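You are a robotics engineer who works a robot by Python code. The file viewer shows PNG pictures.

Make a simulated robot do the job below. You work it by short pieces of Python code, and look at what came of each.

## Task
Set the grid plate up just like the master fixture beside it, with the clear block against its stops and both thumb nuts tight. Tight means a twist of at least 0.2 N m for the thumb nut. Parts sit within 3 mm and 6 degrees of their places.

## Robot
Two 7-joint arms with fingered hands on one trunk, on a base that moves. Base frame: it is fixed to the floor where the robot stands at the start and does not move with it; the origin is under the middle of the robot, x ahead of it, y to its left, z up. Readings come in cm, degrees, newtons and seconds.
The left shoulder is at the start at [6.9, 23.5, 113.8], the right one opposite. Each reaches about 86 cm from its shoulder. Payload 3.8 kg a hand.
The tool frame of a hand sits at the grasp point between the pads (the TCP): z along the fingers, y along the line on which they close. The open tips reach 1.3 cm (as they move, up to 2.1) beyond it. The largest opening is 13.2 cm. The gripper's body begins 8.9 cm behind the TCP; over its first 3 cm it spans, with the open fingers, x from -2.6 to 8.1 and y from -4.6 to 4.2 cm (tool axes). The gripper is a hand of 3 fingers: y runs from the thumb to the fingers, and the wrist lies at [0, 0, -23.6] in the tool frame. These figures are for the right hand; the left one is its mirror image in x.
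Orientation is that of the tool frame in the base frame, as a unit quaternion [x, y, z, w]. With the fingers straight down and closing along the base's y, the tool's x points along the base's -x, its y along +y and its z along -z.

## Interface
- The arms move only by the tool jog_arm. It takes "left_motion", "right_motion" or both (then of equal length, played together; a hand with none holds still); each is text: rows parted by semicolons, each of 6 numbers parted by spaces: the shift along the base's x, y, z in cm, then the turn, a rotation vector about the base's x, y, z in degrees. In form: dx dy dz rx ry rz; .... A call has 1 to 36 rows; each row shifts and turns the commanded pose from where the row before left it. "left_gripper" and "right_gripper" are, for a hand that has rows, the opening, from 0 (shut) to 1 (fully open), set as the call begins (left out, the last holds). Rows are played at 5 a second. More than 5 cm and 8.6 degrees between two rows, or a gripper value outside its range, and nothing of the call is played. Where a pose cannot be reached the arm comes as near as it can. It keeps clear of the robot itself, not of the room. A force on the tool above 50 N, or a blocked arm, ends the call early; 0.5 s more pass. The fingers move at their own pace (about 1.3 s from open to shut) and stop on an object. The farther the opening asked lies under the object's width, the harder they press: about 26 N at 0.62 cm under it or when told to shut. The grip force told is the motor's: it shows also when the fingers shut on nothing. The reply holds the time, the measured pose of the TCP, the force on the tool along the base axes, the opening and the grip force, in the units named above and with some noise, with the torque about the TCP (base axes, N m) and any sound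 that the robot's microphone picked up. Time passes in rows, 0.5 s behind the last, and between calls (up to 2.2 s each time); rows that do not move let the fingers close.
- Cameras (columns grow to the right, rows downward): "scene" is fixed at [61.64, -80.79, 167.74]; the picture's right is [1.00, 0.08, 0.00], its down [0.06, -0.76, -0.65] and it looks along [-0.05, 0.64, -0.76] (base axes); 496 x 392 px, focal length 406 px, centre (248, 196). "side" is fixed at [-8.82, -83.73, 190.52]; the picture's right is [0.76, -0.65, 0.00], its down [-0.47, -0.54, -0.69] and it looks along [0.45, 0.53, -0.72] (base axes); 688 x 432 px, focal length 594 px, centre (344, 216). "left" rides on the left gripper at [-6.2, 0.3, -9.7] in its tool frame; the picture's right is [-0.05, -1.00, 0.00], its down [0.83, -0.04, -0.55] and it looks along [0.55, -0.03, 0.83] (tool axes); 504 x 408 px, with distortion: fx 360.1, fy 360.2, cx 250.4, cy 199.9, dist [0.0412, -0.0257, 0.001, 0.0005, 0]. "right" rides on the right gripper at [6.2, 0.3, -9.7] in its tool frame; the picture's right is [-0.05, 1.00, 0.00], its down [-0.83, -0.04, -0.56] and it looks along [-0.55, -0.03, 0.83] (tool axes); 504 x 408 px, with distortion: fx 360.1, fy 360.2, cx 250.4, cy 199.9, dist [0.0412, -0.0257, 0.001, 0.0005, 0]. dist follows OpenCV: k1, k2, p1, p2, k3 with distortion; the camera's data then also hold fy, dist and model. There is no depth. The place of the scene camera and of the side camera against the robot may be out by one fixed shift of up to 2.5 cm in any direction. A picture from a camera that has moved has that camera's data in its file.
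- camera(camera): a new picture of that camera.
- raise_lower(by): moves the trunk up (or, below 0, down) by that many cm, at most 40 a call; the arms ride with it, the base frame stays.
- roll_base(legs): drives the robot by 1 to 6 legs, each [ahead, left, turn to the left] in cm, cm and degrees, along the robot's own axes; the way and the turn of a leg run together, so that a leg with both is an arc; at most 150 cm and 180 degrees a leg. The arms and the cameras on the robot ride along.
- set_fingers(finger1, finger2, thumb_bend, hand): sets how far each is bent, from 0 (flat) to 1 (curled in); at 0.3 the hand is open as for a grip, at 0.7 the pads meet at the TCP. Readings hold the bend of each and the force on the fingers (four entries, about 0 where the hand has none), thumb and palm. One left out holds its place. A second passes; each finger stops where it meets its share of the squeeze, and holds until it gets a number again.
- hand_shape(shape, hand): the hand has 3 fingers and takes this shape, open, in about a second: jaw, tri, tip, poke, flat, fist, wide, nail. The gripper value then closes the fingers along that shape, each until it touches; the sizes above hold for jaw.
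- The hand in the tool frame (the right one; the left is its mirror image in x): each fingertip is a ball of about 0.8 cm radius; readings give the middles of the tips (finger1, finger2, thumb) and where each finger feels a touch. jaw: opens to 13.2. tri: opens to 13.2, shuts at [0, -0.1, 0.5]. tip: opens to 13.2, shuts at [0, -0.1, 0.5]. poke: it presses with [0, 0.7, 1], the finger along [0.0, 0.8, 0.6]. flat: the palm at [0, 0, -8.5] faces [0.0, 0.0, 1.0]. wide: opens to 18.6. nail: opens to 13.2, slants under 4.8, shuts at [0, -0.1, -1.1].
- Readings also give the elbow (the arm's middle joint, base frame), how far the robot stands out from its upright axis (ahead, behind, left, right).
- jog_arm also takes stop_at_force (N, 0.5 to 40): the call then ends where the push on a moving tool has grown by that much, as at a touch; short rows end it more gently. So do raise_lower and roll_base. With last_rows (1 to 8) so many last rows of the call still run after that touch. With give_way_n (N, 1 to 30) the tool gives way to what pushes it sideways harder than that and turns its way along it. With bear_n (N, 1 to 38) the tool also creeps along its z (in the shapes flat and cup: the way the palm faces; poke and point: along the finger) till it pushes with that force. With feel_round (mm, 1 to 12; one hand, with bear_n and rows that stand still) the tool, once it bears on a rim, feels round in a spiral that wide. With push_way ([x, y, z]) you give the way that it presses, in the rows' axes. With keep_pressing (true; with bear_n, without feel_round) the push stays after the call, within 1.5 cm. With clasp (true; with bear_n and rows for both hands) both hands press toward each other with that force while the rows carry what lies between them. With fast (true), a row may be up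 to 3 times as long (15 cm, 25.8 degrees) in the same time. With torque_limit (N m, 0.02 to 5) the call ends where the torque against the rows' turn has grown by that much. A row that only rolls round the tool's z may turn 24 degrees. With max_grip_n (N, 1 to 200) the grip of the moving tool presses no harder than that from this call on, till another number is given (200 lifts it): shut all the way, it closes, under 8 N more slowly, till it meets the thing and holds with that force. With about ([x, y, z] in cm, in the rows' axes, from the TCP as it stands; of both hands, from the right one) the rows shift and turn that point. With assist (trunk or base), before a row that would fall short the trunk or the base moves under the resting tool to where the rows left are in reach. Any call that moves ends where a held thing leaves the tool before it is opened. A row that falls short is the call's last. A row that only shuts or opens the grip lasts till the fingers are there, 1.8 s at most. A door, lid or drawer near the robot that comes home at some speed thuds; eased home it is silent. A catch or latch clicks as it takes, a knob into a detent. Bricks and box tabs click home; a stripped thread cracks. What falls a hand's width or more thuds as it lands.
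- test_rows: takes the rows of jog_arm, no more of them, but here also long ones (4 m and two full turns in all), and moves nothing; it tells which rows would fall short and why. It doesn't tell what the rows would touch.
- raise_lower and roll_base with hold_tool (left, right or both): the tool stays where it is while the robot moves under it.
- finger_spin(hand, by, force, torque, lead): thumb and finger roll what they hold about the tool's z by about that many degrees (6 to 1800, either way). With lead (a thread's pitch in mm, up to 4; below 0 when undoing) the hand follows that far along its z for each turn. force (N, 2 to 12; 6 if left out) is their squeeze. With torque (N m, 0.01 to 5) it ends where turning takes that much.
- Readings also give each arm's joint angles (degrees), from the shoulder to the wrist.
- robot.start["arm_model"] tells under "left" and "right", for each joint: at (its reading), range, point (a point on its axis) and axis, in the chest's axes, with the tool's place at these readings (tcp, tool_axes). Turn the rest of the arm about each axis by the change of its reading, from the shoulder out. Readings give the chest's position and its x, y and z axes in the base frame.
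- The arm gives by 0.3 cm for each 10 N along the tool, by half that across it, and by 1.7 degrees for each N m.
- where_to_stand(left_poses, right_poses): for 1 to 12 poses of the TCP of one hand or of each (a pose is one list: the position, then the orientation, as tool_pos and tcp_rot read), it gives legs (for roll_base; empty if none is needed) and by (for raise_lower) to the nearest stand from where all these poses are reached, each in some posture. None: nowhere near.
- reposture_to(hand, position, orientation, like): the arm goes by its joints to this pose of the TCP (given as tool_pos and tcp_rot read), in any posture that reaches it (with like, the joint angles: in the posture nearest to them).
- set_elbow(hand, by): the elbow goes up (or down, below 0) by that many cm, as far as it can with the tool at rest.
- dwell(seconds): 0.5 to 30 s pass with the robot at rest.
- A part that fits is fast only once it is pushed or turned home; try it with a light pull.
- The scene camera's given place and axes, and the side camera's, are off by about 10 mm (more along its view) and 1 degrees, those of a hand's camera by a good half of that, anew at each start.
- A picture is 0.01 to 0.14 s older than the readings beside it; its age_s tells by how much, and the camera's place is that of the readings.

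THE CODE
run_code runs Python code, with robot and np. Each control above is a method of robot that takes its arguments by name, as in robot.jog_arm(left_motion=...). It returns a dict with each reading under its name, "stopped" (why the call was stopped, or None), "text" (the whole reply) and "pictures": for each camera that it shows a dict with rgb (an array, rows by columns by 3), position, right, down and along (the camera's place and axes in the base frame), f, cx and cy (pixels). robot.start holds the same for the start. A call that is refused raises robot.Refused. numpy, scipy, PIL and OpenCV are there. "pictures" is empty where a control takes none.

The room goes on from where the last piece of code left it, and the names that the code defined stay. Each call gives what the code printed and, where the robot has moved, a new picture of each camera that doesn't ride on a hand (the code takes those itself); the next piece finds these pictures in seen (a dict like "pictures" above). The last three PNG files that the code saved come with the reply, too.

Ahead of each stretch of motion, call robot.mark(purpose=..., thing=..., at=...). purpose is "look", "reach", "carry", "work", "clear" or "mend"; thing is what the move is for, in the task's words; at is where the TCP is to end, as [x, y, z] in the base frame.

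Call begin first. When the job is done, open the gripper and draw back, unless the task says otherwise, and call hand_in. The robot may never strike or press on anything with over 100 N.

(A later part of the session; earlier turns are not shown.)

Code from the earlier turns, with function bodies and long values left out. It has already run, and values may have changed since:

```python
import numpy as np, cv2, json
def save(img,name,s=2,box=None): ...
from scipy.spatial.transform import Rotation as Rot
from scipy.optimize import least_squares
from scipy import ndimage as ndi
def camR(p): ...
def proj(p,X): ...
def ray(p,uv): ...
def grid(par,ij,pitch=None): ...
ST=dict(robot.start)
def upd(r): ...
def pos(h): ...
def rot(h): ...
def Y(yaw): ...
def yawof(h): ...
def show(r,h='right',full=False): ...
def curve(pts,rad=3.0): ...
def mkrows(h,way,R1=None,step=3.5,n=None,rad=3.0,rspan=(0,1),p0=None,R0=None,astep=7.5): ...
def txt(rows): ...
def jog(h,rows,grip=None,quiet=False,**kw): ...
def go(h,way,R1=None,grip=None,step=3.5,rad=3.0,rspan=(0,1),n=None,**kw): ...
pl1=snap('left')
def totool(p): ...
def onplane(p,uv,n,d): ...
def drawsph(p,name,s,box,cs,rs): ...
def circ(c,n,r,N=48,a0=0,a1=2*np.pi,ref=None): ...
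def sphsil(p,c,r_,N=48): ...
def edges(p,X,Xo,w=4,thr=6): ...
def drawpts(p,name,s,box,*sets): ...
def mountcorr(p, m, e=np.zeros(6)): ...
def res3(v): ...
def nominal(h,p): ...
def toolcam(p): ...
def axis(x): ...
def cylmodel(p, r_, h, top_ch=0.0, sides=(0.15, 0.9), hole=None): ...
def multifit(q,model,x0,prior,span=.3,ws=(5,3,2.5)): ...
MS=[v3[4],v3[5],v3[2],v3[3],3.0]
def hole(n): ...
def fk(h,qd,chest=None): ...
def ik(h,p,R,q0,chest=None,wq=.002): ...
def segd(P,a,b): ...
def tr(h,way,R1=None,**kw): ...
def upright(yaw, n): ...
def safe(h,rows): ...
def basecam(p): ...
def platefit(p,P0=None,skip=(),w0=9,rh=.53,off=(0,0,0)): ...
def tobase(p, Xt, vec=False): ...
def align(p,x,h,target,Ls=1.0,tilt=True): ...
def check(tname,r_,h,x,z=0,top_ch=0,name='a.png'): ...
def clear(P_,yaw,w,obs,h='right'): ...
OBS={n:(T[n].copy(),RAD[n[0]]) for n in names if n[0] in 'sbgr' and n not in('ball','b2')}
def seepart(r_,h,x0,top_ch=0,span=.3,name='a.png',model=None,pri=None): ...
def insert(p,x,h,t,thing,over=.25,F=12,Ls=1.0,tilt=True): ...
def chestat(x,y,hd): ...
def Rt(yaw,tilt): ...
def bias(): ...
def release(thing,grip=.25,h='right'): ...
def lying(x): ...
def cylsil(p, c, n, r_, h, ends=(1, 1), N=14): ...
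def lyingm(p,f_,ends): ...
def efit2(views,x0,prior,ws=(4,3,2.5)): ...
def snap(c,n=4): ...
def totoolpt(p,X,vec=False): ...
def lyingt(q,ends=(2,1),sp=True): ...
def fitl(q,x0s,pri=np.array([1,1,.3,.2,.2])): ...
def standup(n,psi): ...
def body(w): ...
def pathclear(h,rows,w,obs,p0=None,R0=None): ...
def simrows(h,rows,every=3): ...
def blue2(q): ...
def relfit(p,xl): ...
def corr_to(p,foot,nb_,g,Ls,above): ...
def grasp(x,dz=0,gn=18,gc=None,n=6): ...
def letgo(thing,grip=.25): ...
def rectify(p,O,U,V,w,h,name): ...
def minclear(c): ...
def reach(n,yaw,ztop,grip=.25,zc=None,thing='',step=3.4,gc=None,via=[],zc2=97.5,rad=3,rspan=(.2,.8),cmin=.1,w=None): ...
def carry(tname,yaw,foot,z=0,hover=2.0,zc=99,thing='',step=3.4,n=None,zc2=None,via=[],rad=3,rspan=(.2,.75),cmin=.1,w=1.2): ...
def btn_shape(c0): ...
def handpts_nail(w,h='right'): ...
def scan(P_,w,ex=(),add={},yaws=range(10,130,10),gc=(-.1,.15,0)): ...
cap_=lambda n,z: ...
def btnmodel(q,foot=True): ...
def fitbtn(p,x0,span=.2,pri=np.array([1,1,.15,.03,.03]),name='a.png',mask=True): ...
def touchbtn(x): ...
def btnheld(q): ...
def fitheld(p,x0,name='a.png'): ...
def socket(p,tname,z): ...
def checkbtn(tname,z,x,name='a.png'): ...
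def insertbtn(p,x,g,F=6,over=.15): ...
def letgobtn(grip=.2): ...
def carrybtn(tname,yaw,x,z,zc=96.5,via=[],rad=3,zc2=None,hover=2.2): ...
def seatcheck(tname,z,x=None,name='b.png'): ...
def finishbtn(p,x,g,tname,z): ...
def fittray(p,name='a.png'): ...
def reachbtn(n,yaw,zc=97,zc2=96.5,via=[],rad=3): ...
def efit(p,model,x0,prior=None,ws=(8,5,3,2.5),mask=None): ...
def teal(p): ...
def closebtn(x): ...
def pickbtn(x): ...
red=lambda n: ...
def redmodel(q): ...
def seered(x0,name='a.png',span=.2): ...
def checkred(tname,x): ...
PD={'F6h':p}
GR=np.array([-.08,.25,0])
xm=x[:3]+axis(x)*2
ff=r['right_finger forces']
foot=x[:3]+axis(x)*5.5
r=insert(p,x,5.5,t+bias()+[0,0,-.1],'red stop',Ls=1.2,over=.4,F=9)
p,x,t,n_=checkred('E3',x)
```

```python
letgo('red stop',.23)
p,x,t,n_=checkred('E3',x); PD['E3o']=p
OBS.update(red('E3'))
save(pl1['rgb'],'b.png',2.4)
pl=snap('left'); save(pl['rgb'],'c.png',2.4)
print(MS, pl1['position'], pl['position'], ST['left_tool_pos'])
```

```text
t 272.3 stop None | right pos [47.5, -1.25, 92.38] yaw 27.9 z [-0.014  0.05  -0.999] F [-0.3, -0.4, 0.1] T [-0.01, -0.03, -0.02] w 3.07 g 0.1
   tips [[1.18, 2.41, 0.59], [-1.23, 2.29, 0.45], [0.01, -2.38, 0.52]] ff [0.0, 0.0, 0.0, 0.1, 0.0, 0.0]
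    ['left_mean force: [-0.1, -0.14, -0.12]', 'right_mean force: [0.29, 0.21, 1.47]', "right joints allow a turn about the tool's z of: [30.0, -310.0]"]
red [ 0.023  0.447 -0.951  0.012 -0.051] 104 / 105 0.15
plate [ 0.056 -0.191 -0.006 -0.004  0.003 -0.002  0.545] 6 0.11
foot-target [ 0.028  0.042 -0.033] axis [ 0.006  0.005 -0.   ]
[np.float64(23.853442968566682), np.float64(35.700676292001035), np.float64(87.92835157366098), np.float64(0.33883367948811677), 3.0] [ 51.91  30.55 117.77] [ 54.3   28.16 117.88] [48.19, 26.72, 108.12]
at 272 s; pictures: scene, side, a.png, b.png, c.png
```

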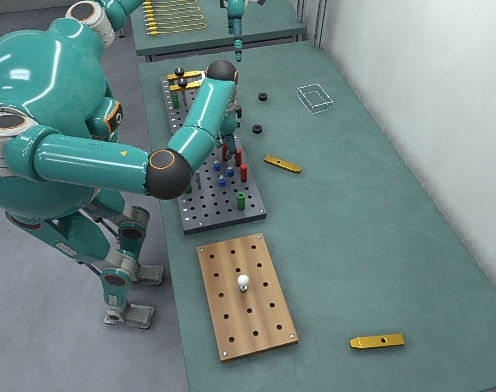

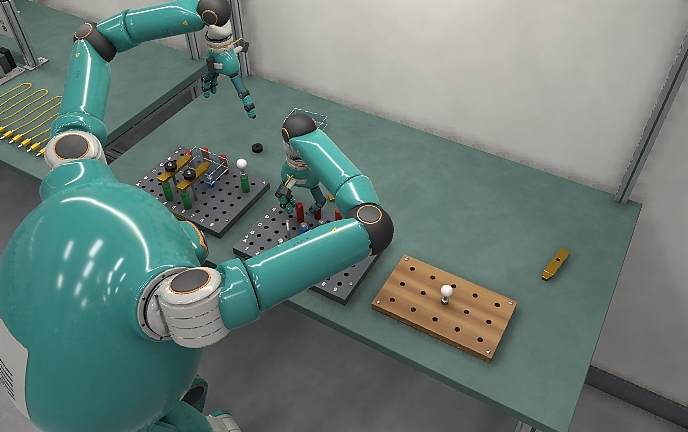

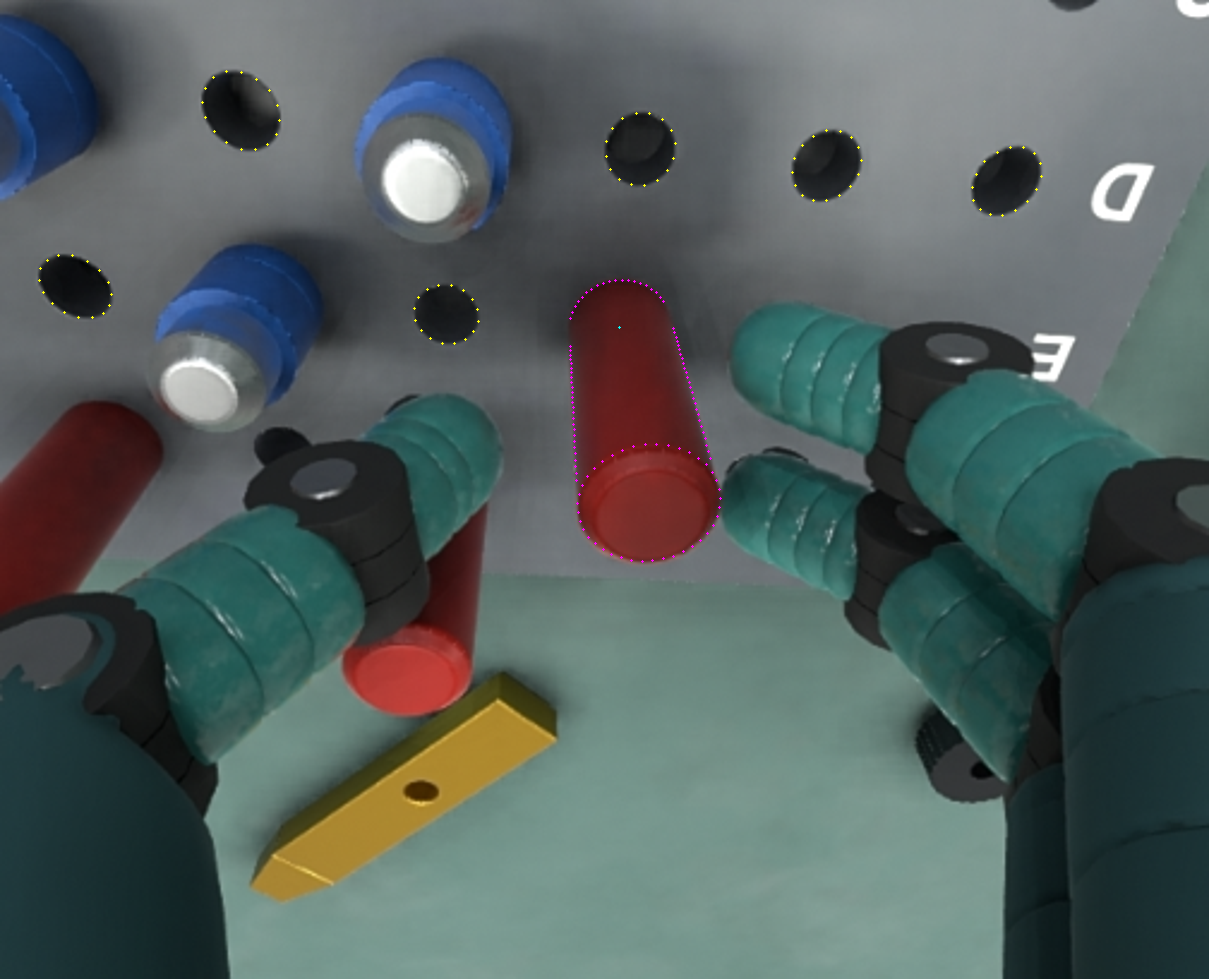

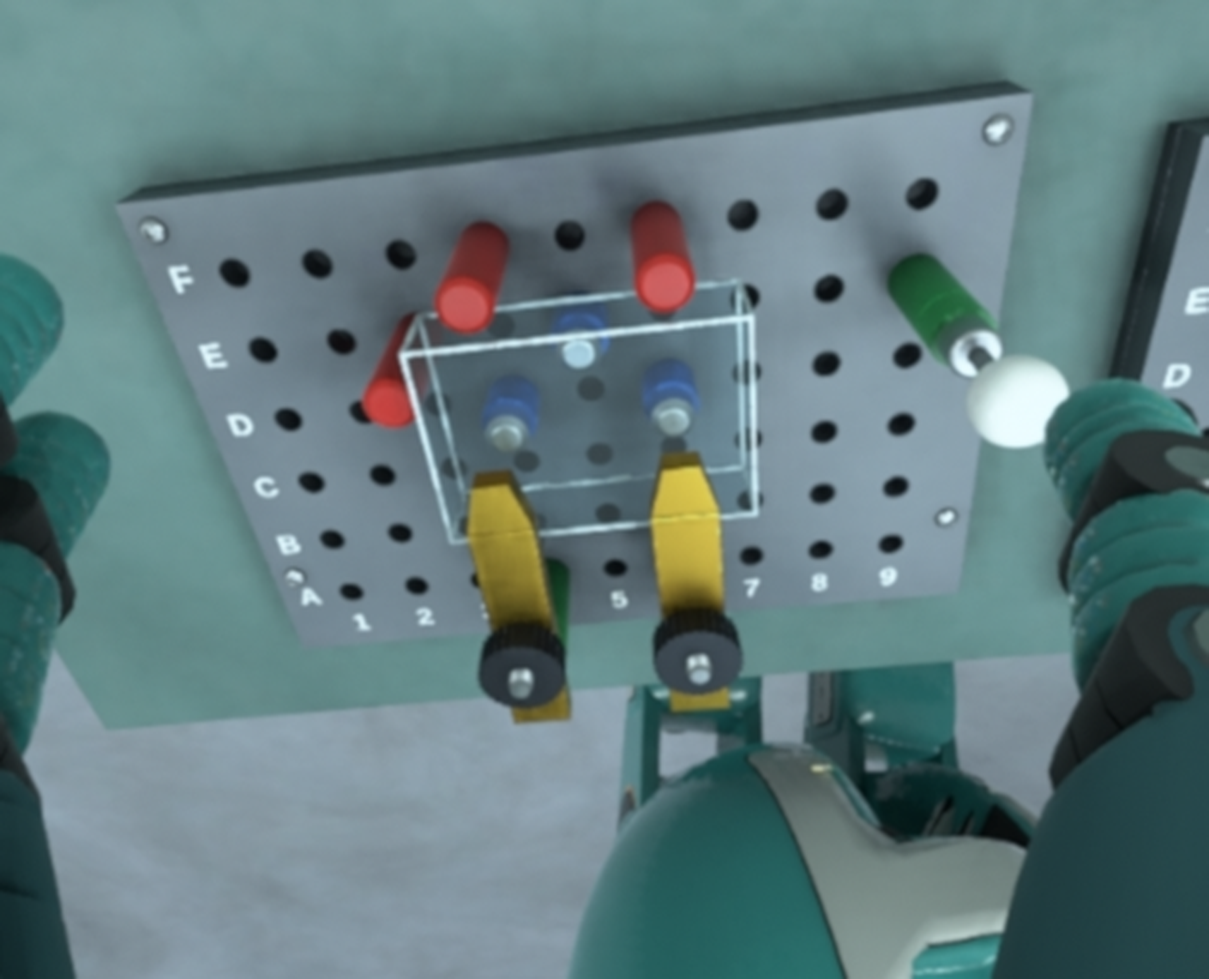

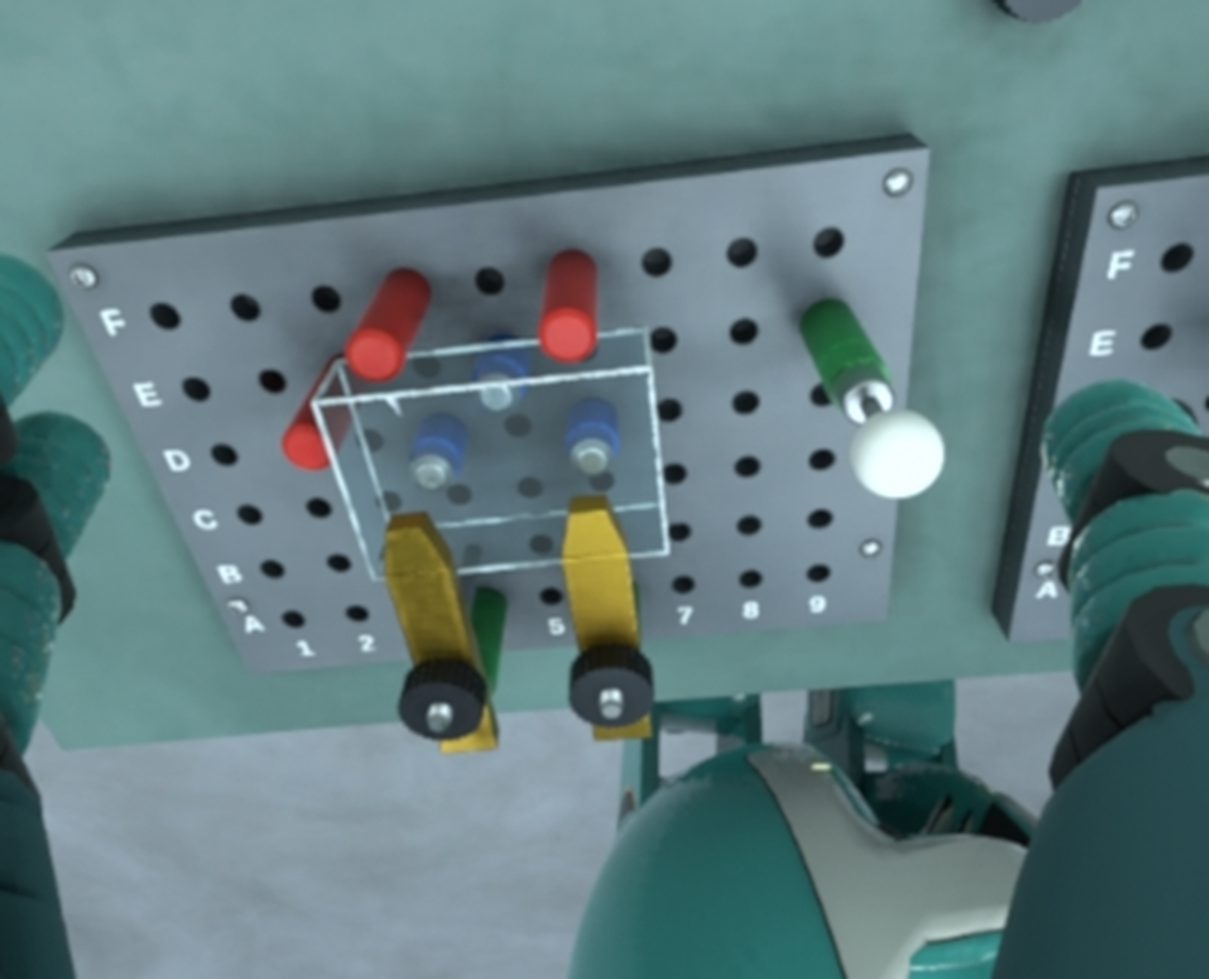

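```python
P00=[0,0,0,0,3.0]
def hk(n): return ('ABCDEF'.index(n[0]),int(n[1]))
def campose(p,x):
    q=dict(p); q.pop('_f',None); R=Rot.from_rotvec(x[3:6]).as_matrix(); q['position']=np.array(x[:3]); q['right'],q['down'],q['along']=R[0],R[1],R[2]; return q
def inmaster(p,names):
    # initial camera in master frame
    Rz=Rot.from_euler('z',-MS[3]).as_matrix(); pos0=Rz@(p['position']-np.array(MS[:3])); R0=camR(p)@Rz.T
    x0=np.r_[pos0,Rot.from_matrix(R0).as_rotvec()]; G=grid(P00,[hk(n) for n in names])
    g=ndi.gaussian_filter(p['rgb'].astype(float).mean(2),.7); x=x0
    for it in range(4):
        q=campose(p,x); U=proj(q,G); C=[]
        for u in U:
            w=9 if it else 12
            i0,j0=int(round(u[1])),int(round(u[0])); sub=g[i0-w:i0+w+1,j0-w:j0+w+1]; bg=np.percentile(sub,75); lo=sub.min()
            m=np.clip((bg-sub)/(bg-lo)-.25,0,.3); jj,ii=np.meshgrid(np.arange(j0-w,j0+w+1),np.arange(i0-w,i0+w+1)); C.append([(m*jj).sum()/m.sum(),(m*ii).sum()/m.sum()])
        C=np.array(C); s=least_squares(lambda x:(proj(campose(p,x),G)-C).ravel(),x,loss='soft_l1',f_scale=.3); x=s.x
    print('res',np.abs(s.fun).mean().round(2),np.abs(s.fun).max().round(2),'shift',(x-x0).round(3)); return campose(p,x)
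nm='F1 F2 F3 F5 F7 F8 F9 E1 E2 E8 D1 D8 C1 C2 C8 C9 B1 B2 B8 B9 A1 A2 A5 A7 A8 A9'.split()
m1=inmaster(pl1,nm); m2=inmaster(pl,[n for n in nm if n not in()])
def boxedges(c0,c1,R=None,o=None):
    V=np.array([[ (c0,c1)[i][0],(c0,c1)[j][1],(c0,c1)[k][2]] for i in(0,1) for j in (0,1) for k in (0,1)],float)
    if R is not None: V=R.apply(V)+o
    E=[(i,j) for i in range(8) for j in range(i+1,8) if bin(i^j).count('1')==1]
    return V,E
def boxpts(V,E,n=25): return np.vstack([V[i]+(V[j]-V[i])*np.linspace(.06,.94,n)[:,None] for i,j in E])
# corner clicks in pl1 (2.4x)
cl={(1,1,1):(404,354),(1,0,1):(750,318),(0,0,1):(756,514),(0,1,1):(453,541),(1,1,0):(420,319),(1,0,0):(741,283),(0,0,0):(744,467)}
cl2={(1,1,1):(316,402),(1,0,1):(649,368),(0,0,1):(667,551),(0,1,1):(375,577),(1,1,0):(339,364),(1,0,0):(644,330)}
def f(v):
    c=(v[:3],v[3:]); out=[]
    for q,C in((m1,cl),(m2,cl2)):
        for k,u in C.items(): out+=list(proj(q,[[c[k[0]][0],c[k[1]][1],c[k[2]][2]]])[0]-(np.array(u)/2.4-.5))
    return np.r_[out,(v[3]-14.05)*20,(v[4]+6.95)*20]
s=least_squares(f,[7,-17,3.2,14.1,-6.9,6.2]); print(s.x.round(2),np.abs(s.fun).max(),(s.x[3:]-s.x[:3]).round(2))
V,E=boxedges(s.x[:3],s.x[3:]); drawpts(m1,'a.png',4,(140,70,360,310),proj(m1,boxpts(V,E,12)))
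```

```text
res 0.06 0.33 shift [-0.265 -0.04  -0.067  0.001 -0.003  0.004]
res 0.06 0.25 shift [-0.439 -0.062 -0.187  0.002 -0.004  0.001]
[  6.93 -17.36   3.43  14.01  -7.01   6.17] 1.2312013584024406 [ 7.07 10.35  2.74]
at 272 s; pictures: a.png
```

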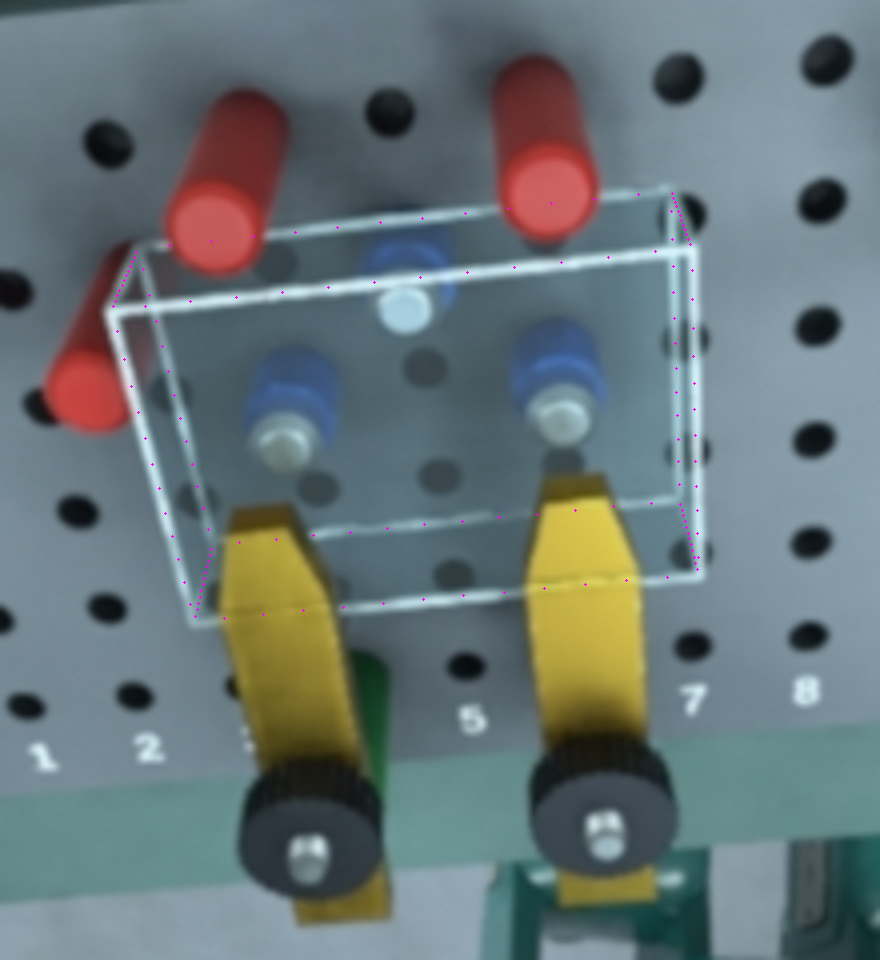

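```python
r=reach('ball',28,.4,grip=.29,gc=np.array([0,.24,0]),thing='white ball',zc=98,zc2=97.5,via=[[52,-12,98]])
del OBS['ball']
p=snap('right'); save(p['rgb'],'a.png',4,(130,80,390,290))
```

```text
0.6E3 1.5F4 3.3E3 3.4F6 4.0F6 3.5F6 3.6E9 3.8E9 3.7E9 4.9E9 7.2E9 8.4top 8.3top 8.2top 6.2top 4.0top 2.9top
t 276.1 stop None | right pos [56.08, -40.61, 92.24] yaw 28.1 z [-0.006  0.    -1.   ] F [-0.1, -0.5, 0.5] T [-0.02, -0.01, -0.02] w 3.72 g 0.1
   tips [[1.2, 2.7, 0.6], [-1.15, 2.68, 0.61], [0.04, -2.82, 0.42]] ff [0.0, 0.1, 0.1, 0.0, 0.0, 0.0]
    ["right joints allow a turn about the tool's z of: [80.0, -260.0]"]
at 276 s; pictures: scene, side, a.png
```

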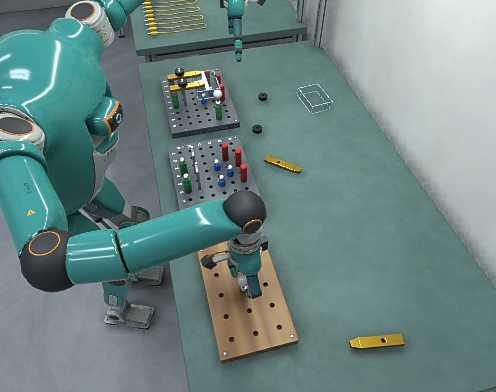

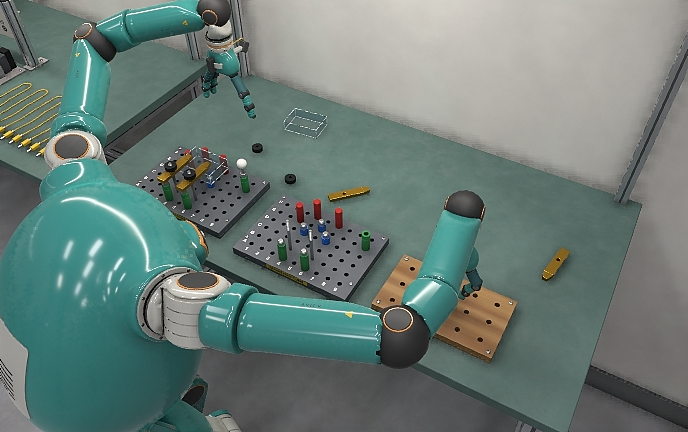

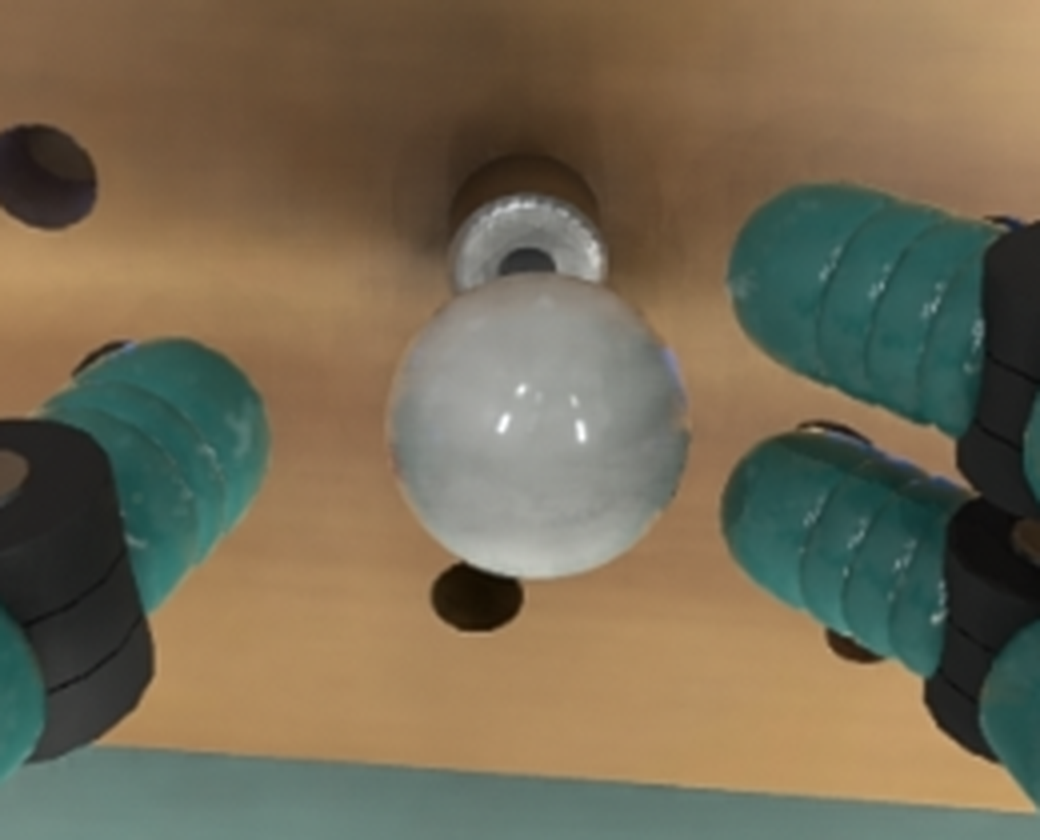

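```python
q=toolcam(p); m=teal(q)
def bm(x,rb=1.25,rc=.8,d1=3.0,d2=4.15):
    c=np.array(x[:3]); n=axis(x)
    return [sphsil(q,c,rb,60),circ(c+n*d1,n,rc,24,-1.7,1.7),circ(c+n*d2,n,rc,20,-1.2,1.2)]
n0=totoolpt(p,p['tcp']+[0,0,-1.]) if False else rot('right').inv().apply([0,0,-1.])
print(n0)
xx,I=efit(q,lambda v:bm(np.r_[v[:3],n0[:2]],1.25,v[3],v[4],v[5]),[-.1,.3,.4,.8,3.1,4.15],prior=np.array([1,1,.5,.1,.5,.3]),ws=(6,4,2.5),mask=m)
print(xx.round(3),I['inl'],I['n'],I['med']); drawpts(q,'a.png',5,(180,90,340,250),I['u'])
```

```text
[-0.00533422 -0.00339814  0.99998   ]
[0.097 0.298 0.475 0.708 3.115 3.127] 88 104 0.28
at 276 s; pictures: a.png
```

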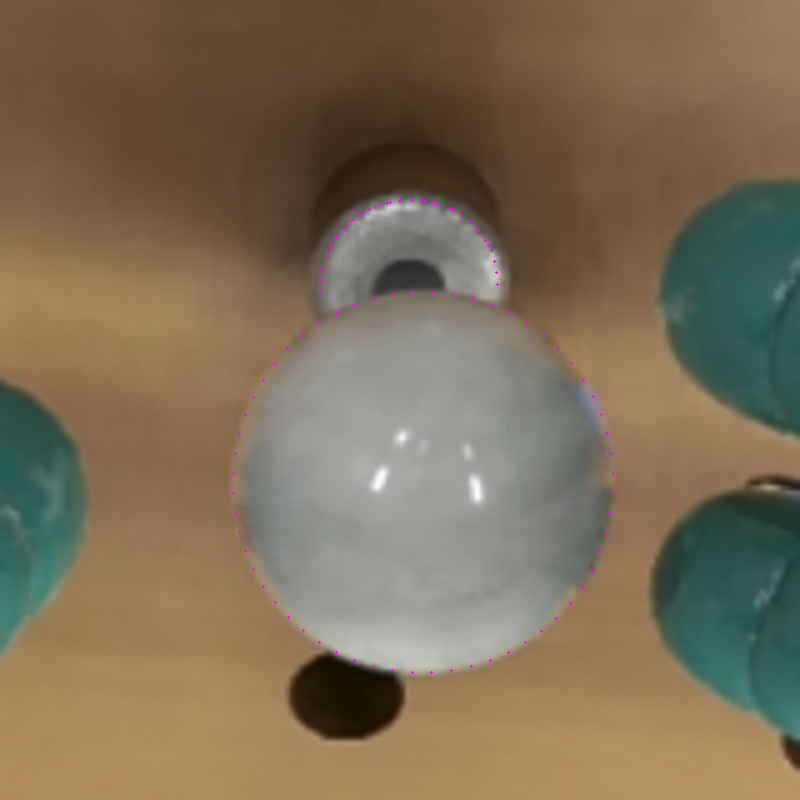

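```python
c0=xx[:3]
for nme,u in [('bottom',(407/5+180-.5,143/5+90-.5)),('outer',(410/5+180-.5,193/5+90-.5))]:
    rr=ray(q,u)[0]; s=(c0[0]+.8-q['position'][0])/rr[0]; print(nme,(q['position']+s*rr-c0).round(2))
v,I=efit(q,lambda v:bm(np.r_[v[:3],n0[:2]],1.25,v[3],v[4],v[5]),[*c0,.8,3.2,4.15],prior=np.array([1,1,.5,.01,.1,.1]),ws=(2.5,2,1.5),mask=m)
print(v.round(3),I['inl'],I['n'],I['med']); drawpts(q,'a.png',5,(180,90,340,250),I['u'])
```

```text
bottom [0.8  0.02 4.06]
outer [0.8  0.02 3.  ]
[0.086 0.291 0.488 0.799 3.007 4.205] 90 92 0.18
at 276 s; pictures: a.png
```

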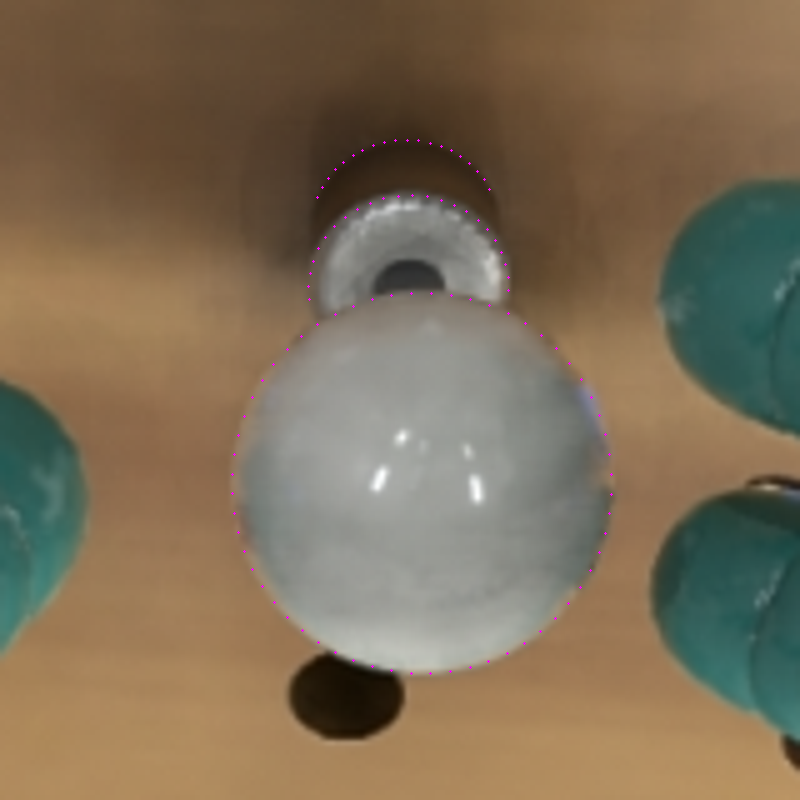

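```python
def seeball(x0,name='a.png'):
    p=snap('right'); q=toolcam(p); m=teal(q); out=[]
    for a in (-.1,0,.1):
        for b in (-.03,0,.03):
            for c in (-.03,0,.03):
                try: out.append(efit(q,lambda v:bm(v,1.25,.8,3.0,4.2),np.array(x0)+[a,0,0,b,c],prior=np.array([1,1,.3,.1,.1]),ws=(4,2.5,1.5),mask=m))
                except Exception: pass
    x,I=max(out,key=lambda a:a[1]['inl']); print('ball',x.round(3),I['inl'],'/',I['n'],I['med'])
    drawpts(q,name,5,(170,90,350,250),I['u']); return p,x
r=grasp(v,dz=-.05,gc=np.array([-.05,.24,0]),gn=16,n=7)
p,x=seeball([-.05,.28,.45,0,0])
```

```text
t 277.8 stop None | right pos [55.95, -40.6, 92.16] yaw 28.1 z [-0.006  0.    -1.   ] F [-0.4, -0.1, -0.1] T [0.03, 0.0, -0.02] w 1.72 g 15.9
   tips [[1.21, 1.42, 0.42], [-1.17, 1.44, 0.49], [0.0, -1.71, 0.37]] ff [7.0, 7.1, 0.0, 0.0, 14.0, 0.0]
    ['left_mean force: [0.07, -0.01, -0.09]', 'right_mean force: [0.0, 0.04, 0.11]', 'right_touch: [[0.83, 1.14, 0.24], [-0.78, 1.07, 0.33], [-0.04, -1.03, 0.21]]', "right joints allow a turn about the tool's z of: [80.0, -260.0]"]
ball [-0.409  0.192  0.972  0.021 -0.001] 54 / 54 0.18
at 278 s; pictures: scene, side, a.png
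```

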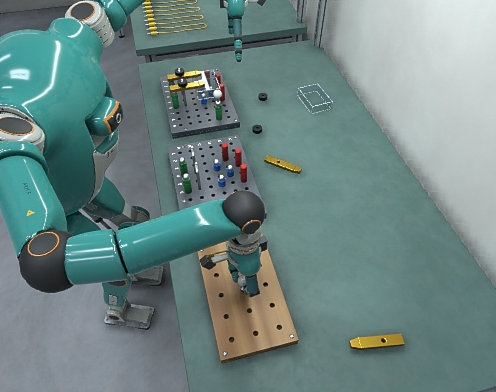

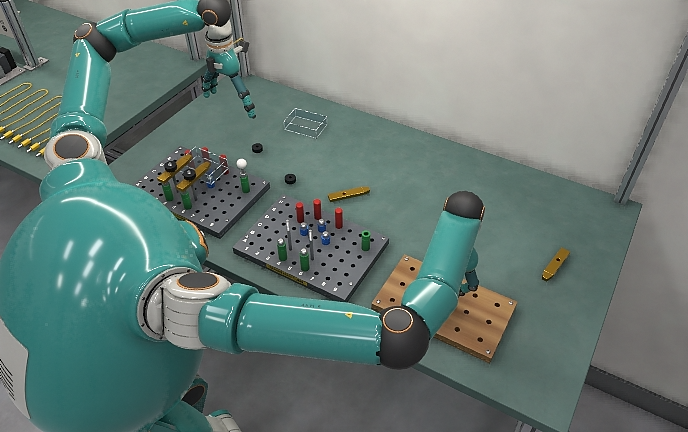

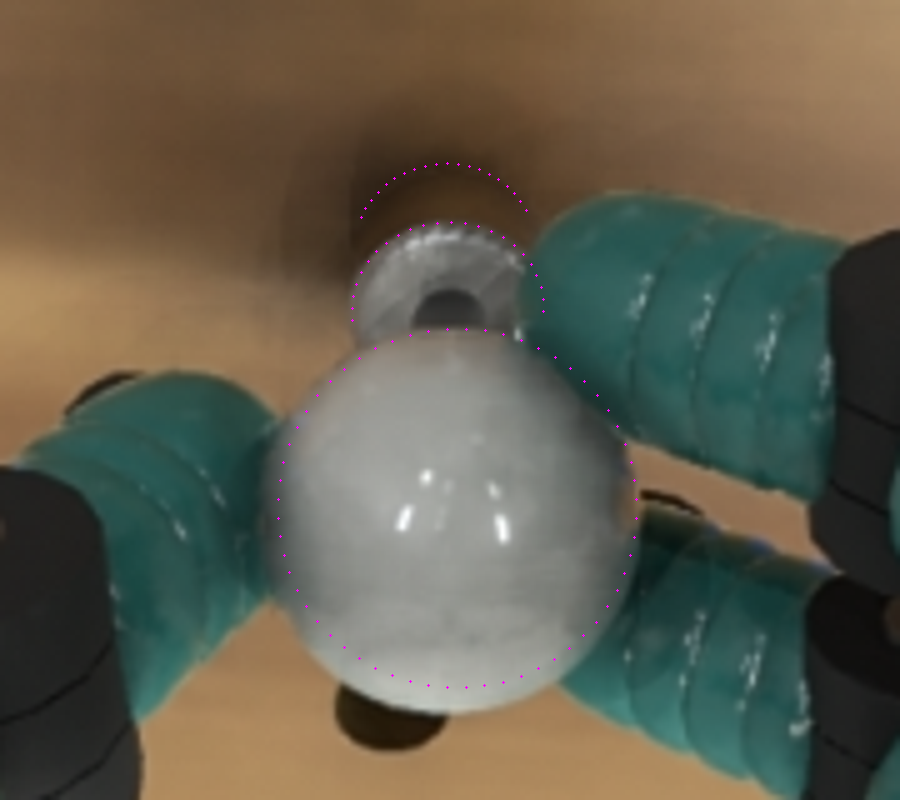

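```python
def seeball(x0,name='a.png',p=None):
    p=snap('right') if p is None else p; q=toolcam(p); out=[]
    m=np.zeros((408,504),np.uint8); cv2.fillPoly(m,[np.array([[272,135],[300,120],[330,150],[298,180],[270,160]])],1); m=m>0
    for a in (-.2,-.1,0,.1):
        for b in (-.03,0,.03):
            for c in (-.03,0,.03):
                try: out.append(efit(q,lambda v:bm(v,1.25,.8,3.0,4.2),np.array(x0)+[a,0,0,b,c],prior=np.array([1,1,.05,.1,.1]),ws=(4,2.5,1.5),mask=m))
                except Exception: pass
    x,I=max(out,key=lambda a:a[1]['inl']); print('ball',x.round(3),I['inl'],'/',I['n'],I['med'],'foot',(x[:3]+axis(x)*4.2).round(3))
    drawpts(q,name,5,(170,90,350,250),I['u']); return p,x
p,x=seeball([-.05,.2,.42,0,0],p=p)
```

```text
ball [-0.142  0.136  0.365 -0.007  0.045] 66 / 68 0.23 foot [-0.17   0.324  4.56 ]
at 278 s; pictures: a.png
```

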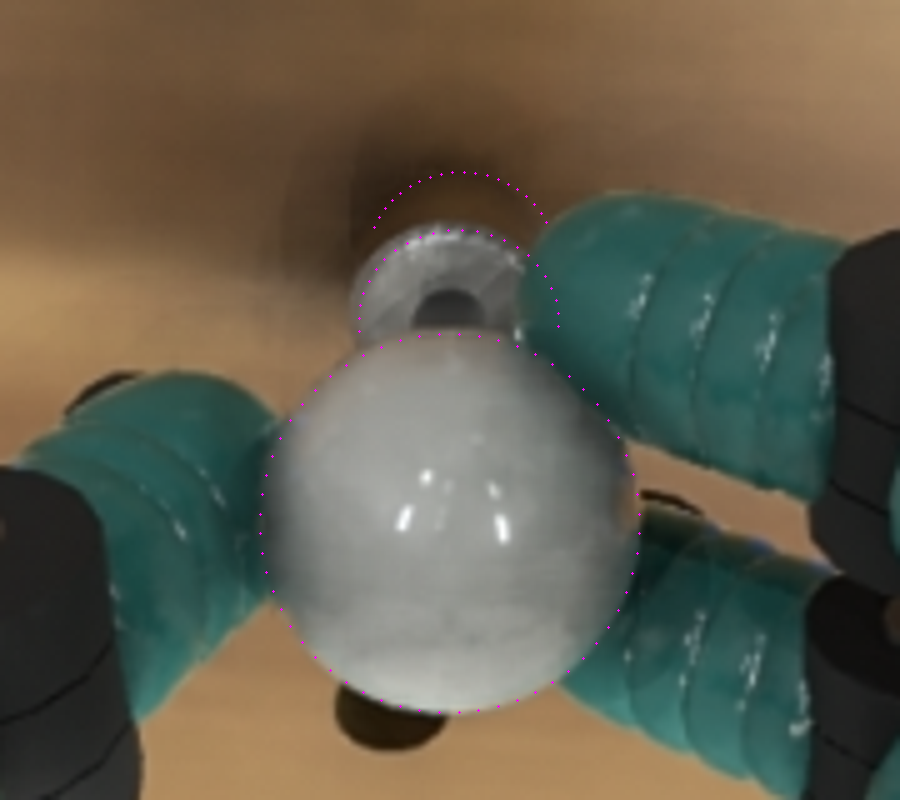

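```python
foot=np.array([-.08,.22,4.57])
r=carry('E9',28,foot,z=5,hover=2.2,zc=98,zc2=101,thing='white ball',w=1.7,rad=2.5)
p,x=seeball([-.1,.14,.38,0.01,0.02])
g,g0,n_,K=socket(p,'E9',5); save(p['rgb'],'b.png',2.4)
```

```text
3.4top 4.4top 6.5top 8.8top 9.3top 9.7top 10.1top 10.6top 11.0top 10.7B6 9.2F6 8.3F6
t 280.6 stop None | right pos [53.24, -17.92, 99.64] yaw 28.0 z [-0.001 -0.004 -1.   ] F [-0.5, -0.2, -1.5] T [-0.02, 0.01, -0.02] w 1.74 g 16.1
   tips [[1.21, 1.42, 0.42], [-1.14, 1.45, 0.52], [0.0, -1.71, 0.37]] ff [6.9, 7.0, 0.0, 0.0, 13.4, 0.0]
    ['right_touch: [[0.82, 0.98, 0.36], [-0.76, 1.05, 0.29], [0.0, -1.13, 0.2]]', "right joints allow a turn about the tool's z of: [50.0, -290.0]"]
ball [-0.088  0.131  0.301 -0.01   0.025] 75 / 76 0.22 foot [-0.13   0.237  4.499]
plate [-0.073 -0.072  0.029 -0.001  0.005 -0.002  0.542] 8 0.07 socket-grid [ 0.012  0.044 -0.   ] 42 50 0.19
at 281 s; pictures: scene, side, a.png, b.png
```

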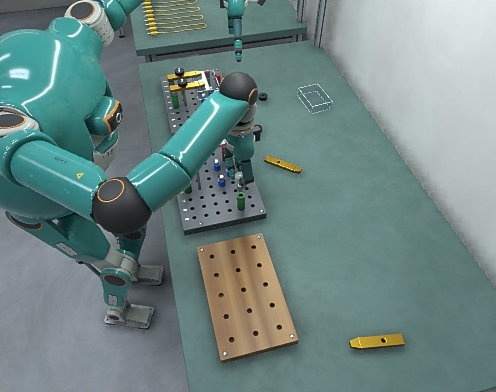

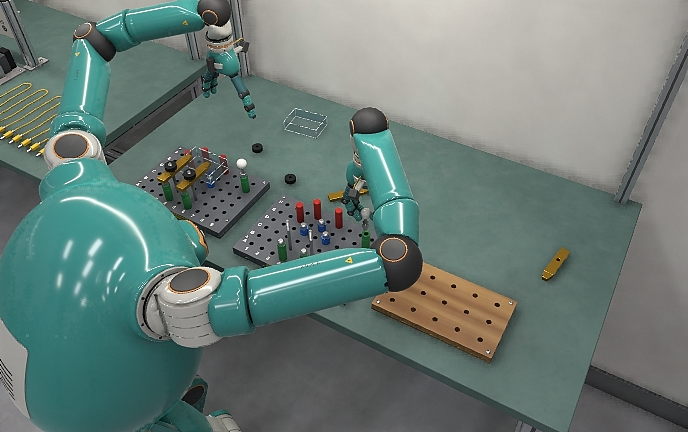

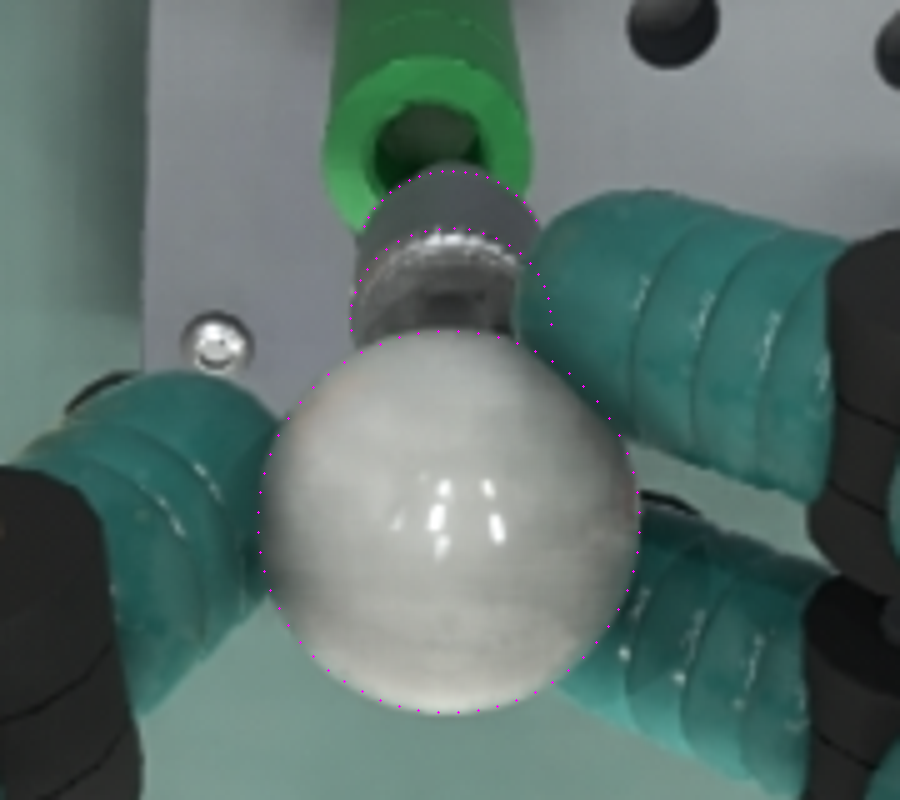

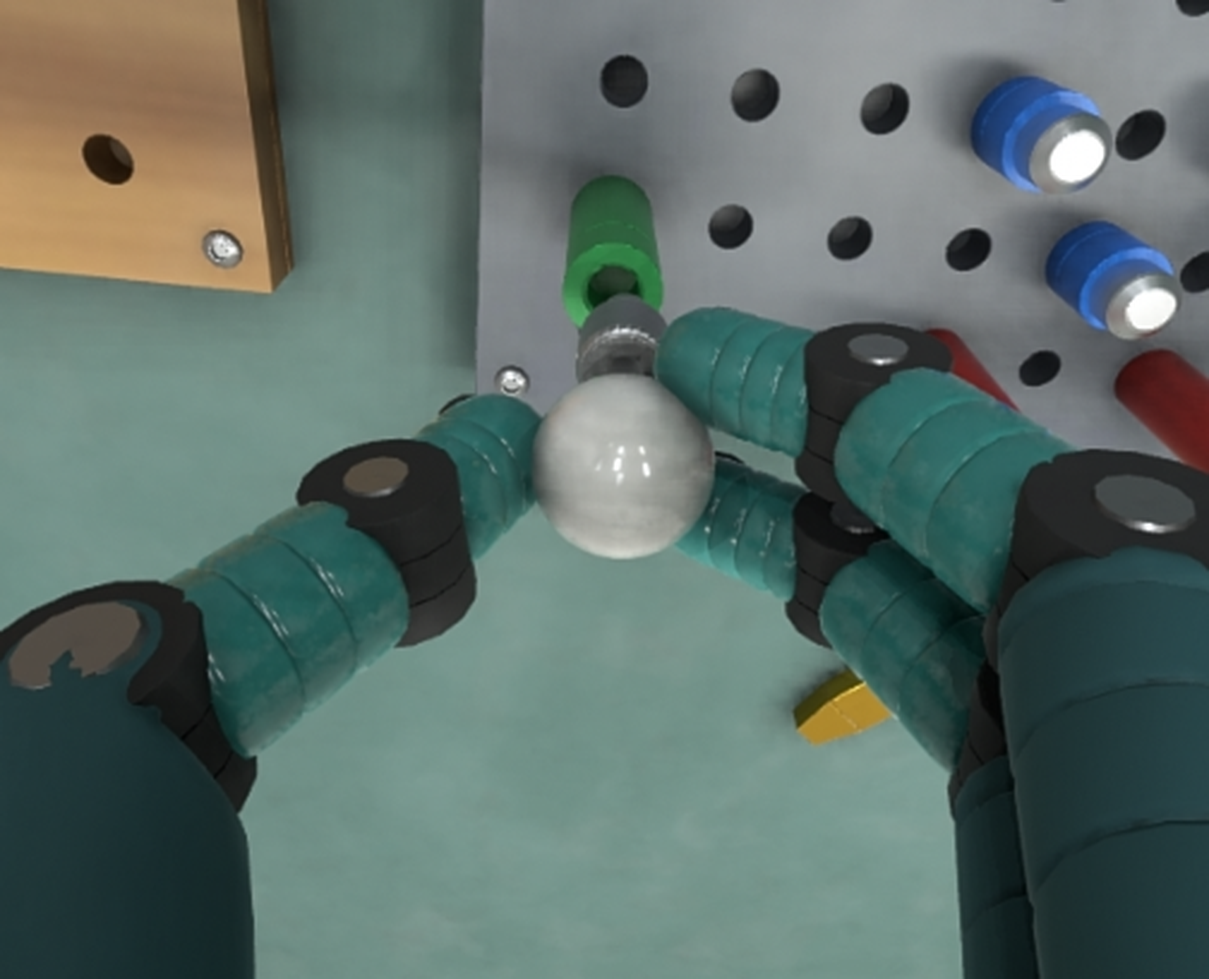

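```python
q=toolcam(p); print(proj(q,[x[:3]+axis(x)*5.3+[.5,0,0],x[:3]+axis(x)*5.4+[.4,0,0]]), np.array([450,163])/5+[170,90]-.5)
r=insert(p,x,4.2,g+bias()*.5,'white ball',Ls=1.2,over=.45,F=8)
p,x=seeball(x); f_,n_,J=platefit(p); t=f_([hole('E9')+[0,0,5]])[0]; print((tobase(p,x[:3]+axis(x)*4.2)-t).round(3))
```

```text
[[259.52132628 121.07012885]
 [259.60901869 122.39005008]] [259.5 122.1]
corr [ 0.042 -0.067 -2.149] [-1.44 -0.18 -0.  ]
t 282.9 stop None | right pos [53.3, -18.23, 97.24] yaw 28.0 z [ 0.004 -0.026 -1.   ] F [0.1, -1.4, -0.2] T [0.01, 0.02, 0.01] w 1.74 g 15.9
   tips [[1.21, 1.42, 0.42], [-1.14, 1.45, 0.52], [0.0, -1.71, 0.37]] ff [6.9, 7.2, 0.0, 0.1, 13.4, 0.1]
    ['right_touch: [[0.79, 0.98, 0.3], [-0.87, 1.07, 0.34], [-0.03, -1.03, 0.2]]', "right joints allow a turn about the tool's z of: [50.0, -290.0]"]
ball [-0.07   0.13   0.276 -0.015  0.028] 77 / 79 0.16 foot [-0.134  0.246  4.473]
[ 0.071 -0.076 -0.245]
at 283 s; pictures: scene, side, a.png
```

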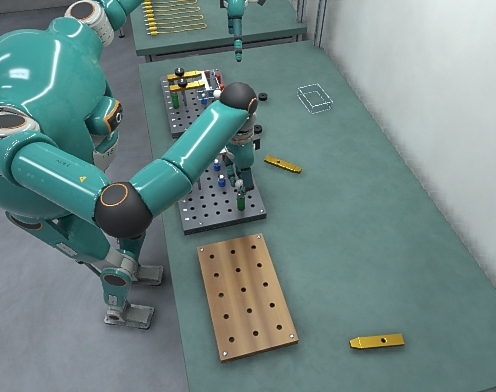

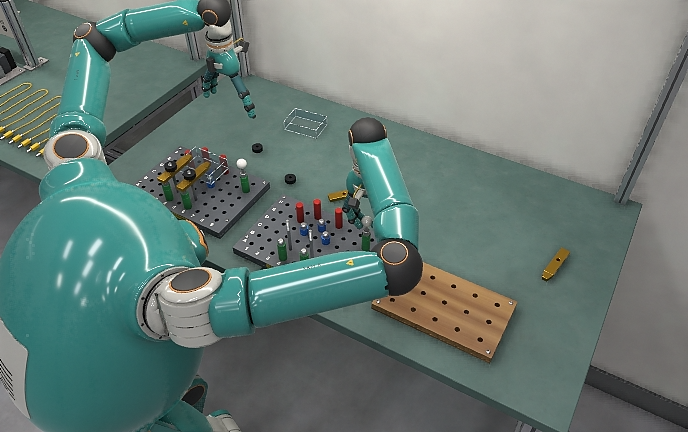

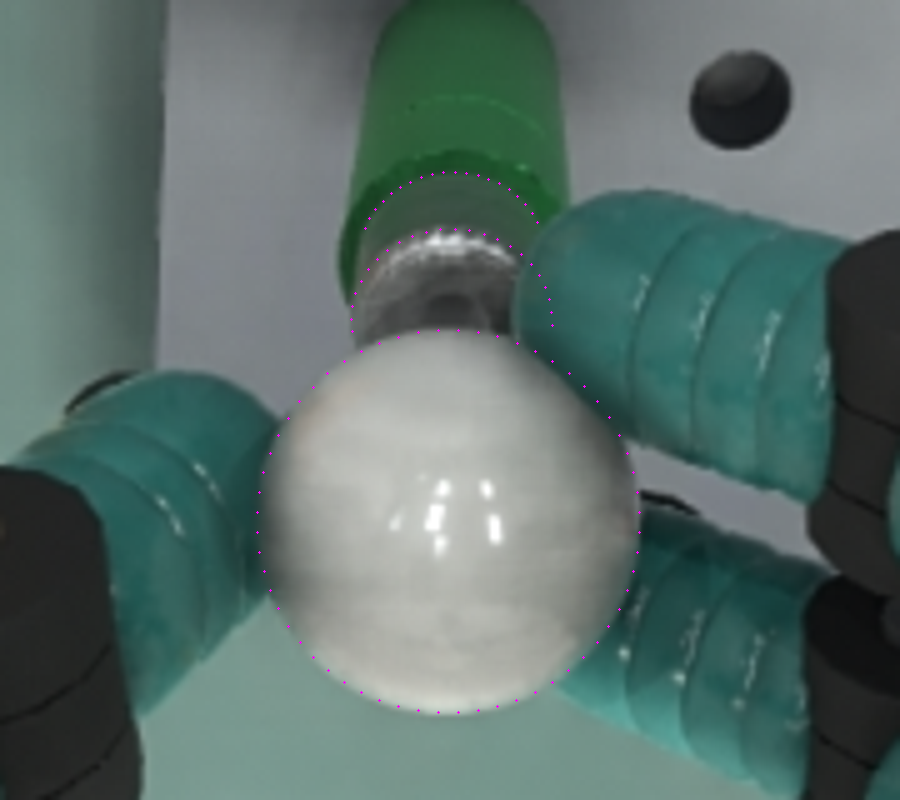

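```python
r=jog('right',[[0,0,-.15,0,0,0],[0,0,-.1,0,0,0]],stop_at_force=5)
letgo('white ball',.3)
p,x=seeball(x); f_,n_,J=platefit(p); t=f_([hole('E9')+[0,0,5]])[0]; print((tobase(p,x[:3]+axis(x)*4.2)-t).round(3),(tobase(p,x[:3])-t).round(3))
OBS['E9']=(hole('E9')+[0,0,10.4],1.25)
print(ST['text'])
```

```text
t 283.7 stop None | right pos [53.26, -18.02, 97.11] yaw 28.0 z [ 0.01  -0.024 -1.   ] F [0.2, 0.4, 4.3] T [0.03, 0.02, 0.0] w 1.72 g 15.7
   tips [[1.21, 1.42, 0.42], [-1.22, 1.38, 0.4], [0.0, -1.71, 0.37]] ff [6.7, 7.3, 0.0, 0.0, 13.3, 0.0]
    ['right_touch: [[0.81, 0.99, 0.3], [-0.86, 1.01, 0.38], [-0.02, -1.12, 0.24]]', "right joints allow a turn about the tool's z of: [50.0, -290.0]"]
t 285.3 stop None | right pos [53.26, -18.0, 97.1] yaw 28.0 z [ 0.006 -0.023 -1.   ] F [0.1, -0.1, 0.1] T [-0.03, 0.01, -0.01] w 4.02 g 0.0
   tips [[1.27, 2.73, 0.44], [-1.19, 2.77, 0.5], [0.03, -2.85, 0.43]] ff [0.1, 0.0, 0.0, 0.0, 0.0, 0.1]
    ['left_mean force: [0.12, -0.13, -0.04]', 'right_mean force: [-0.07, 0.04, 0.48]', "right joints allow a turn about the tool's z of: [50.0, -290.0]"]
ball [-0.125  0.174  0.197 -0.005  0.021] 74 / 74 0.14 foot [-0.146  0.262  4.396]
[ 0.09   0.037 -0.241] [0.081 0.054 3.959]
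t: 285.3
left_tool_pos: [48.19, 26.73, 108.12]
left_tcp_rot: [-0.085, 0.996, 0.001, 0.001]
left_contact_force: [-1.0, 0.9, -0.2]
left_mean force: [0.12, -0.13, -0.04]
left_torque: [0.01, -0.01, 0.02]
left_gripper_width: 13.21
left_grip_force: 0.0
left_shape: jaw
left_bend: [0.3, 0.3, 0.3]
left_finger forces: [0.0, 0.0, 0.0, 0.0, 0.0, 0.1]
left_fingertips: [[-1.17, 7.44, 0.49], [1.25, 7.37, 0.46], [0.0, -7.59, 0.38]]
left_joint angles: [110.2, 83.3, -64.3, 102.9, -71.1, 104.3, -31.8]
left_elbow: [27.42, 46.25, 123.28]
right_tool_pos: [53.26, -18.0, 97.1]
right_tcp_rot: [-0.242, 0.97, -0.012, 0.0]
right_contact_force: [0.1, -0.1, 0.1]
right_mean force: [-0.07, 0.04, 0.48]
right_torque: [-0.03, 0.01, -0.01]
right_gripper_width: 4.02
right_grip_force: 0.0
right_shape: jaw
right_bend: [0.58, 0.58, 0.58]
right_finger forces: [0.1, 0.0, 0.0, 0.0, 0.0, 0.1]
right_fingertips: [[1.27, 2.73, 0.44], [-1.19, 2.77, 0.5], [0.03, -2.85, 0.43]]
right_joint angles: [101.5, 57.8, -64.0, 96.9, -86.1, 98.6, 124.0]
right_elbow: [36.69, -42.01, 116.66]
right joints allow a turn about the tool's z of: [50.0, -290.0]
trunk travel left (down, up): [-42.8, 5.4]
robot x, y, heading: [2.15, -2.77, -0.3]
stands out: [56.0, 28.0, 55.6, 46.5]
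chest position: [4.31, -2.51, 113.09]
chest axes: [[0.9424, 0.0001, -0.3345], [-0.0001, 1.0, 0.0], [0.3345, 0.0, 0.9424]]
at 285 s; pictures: scene, side, a.png
```

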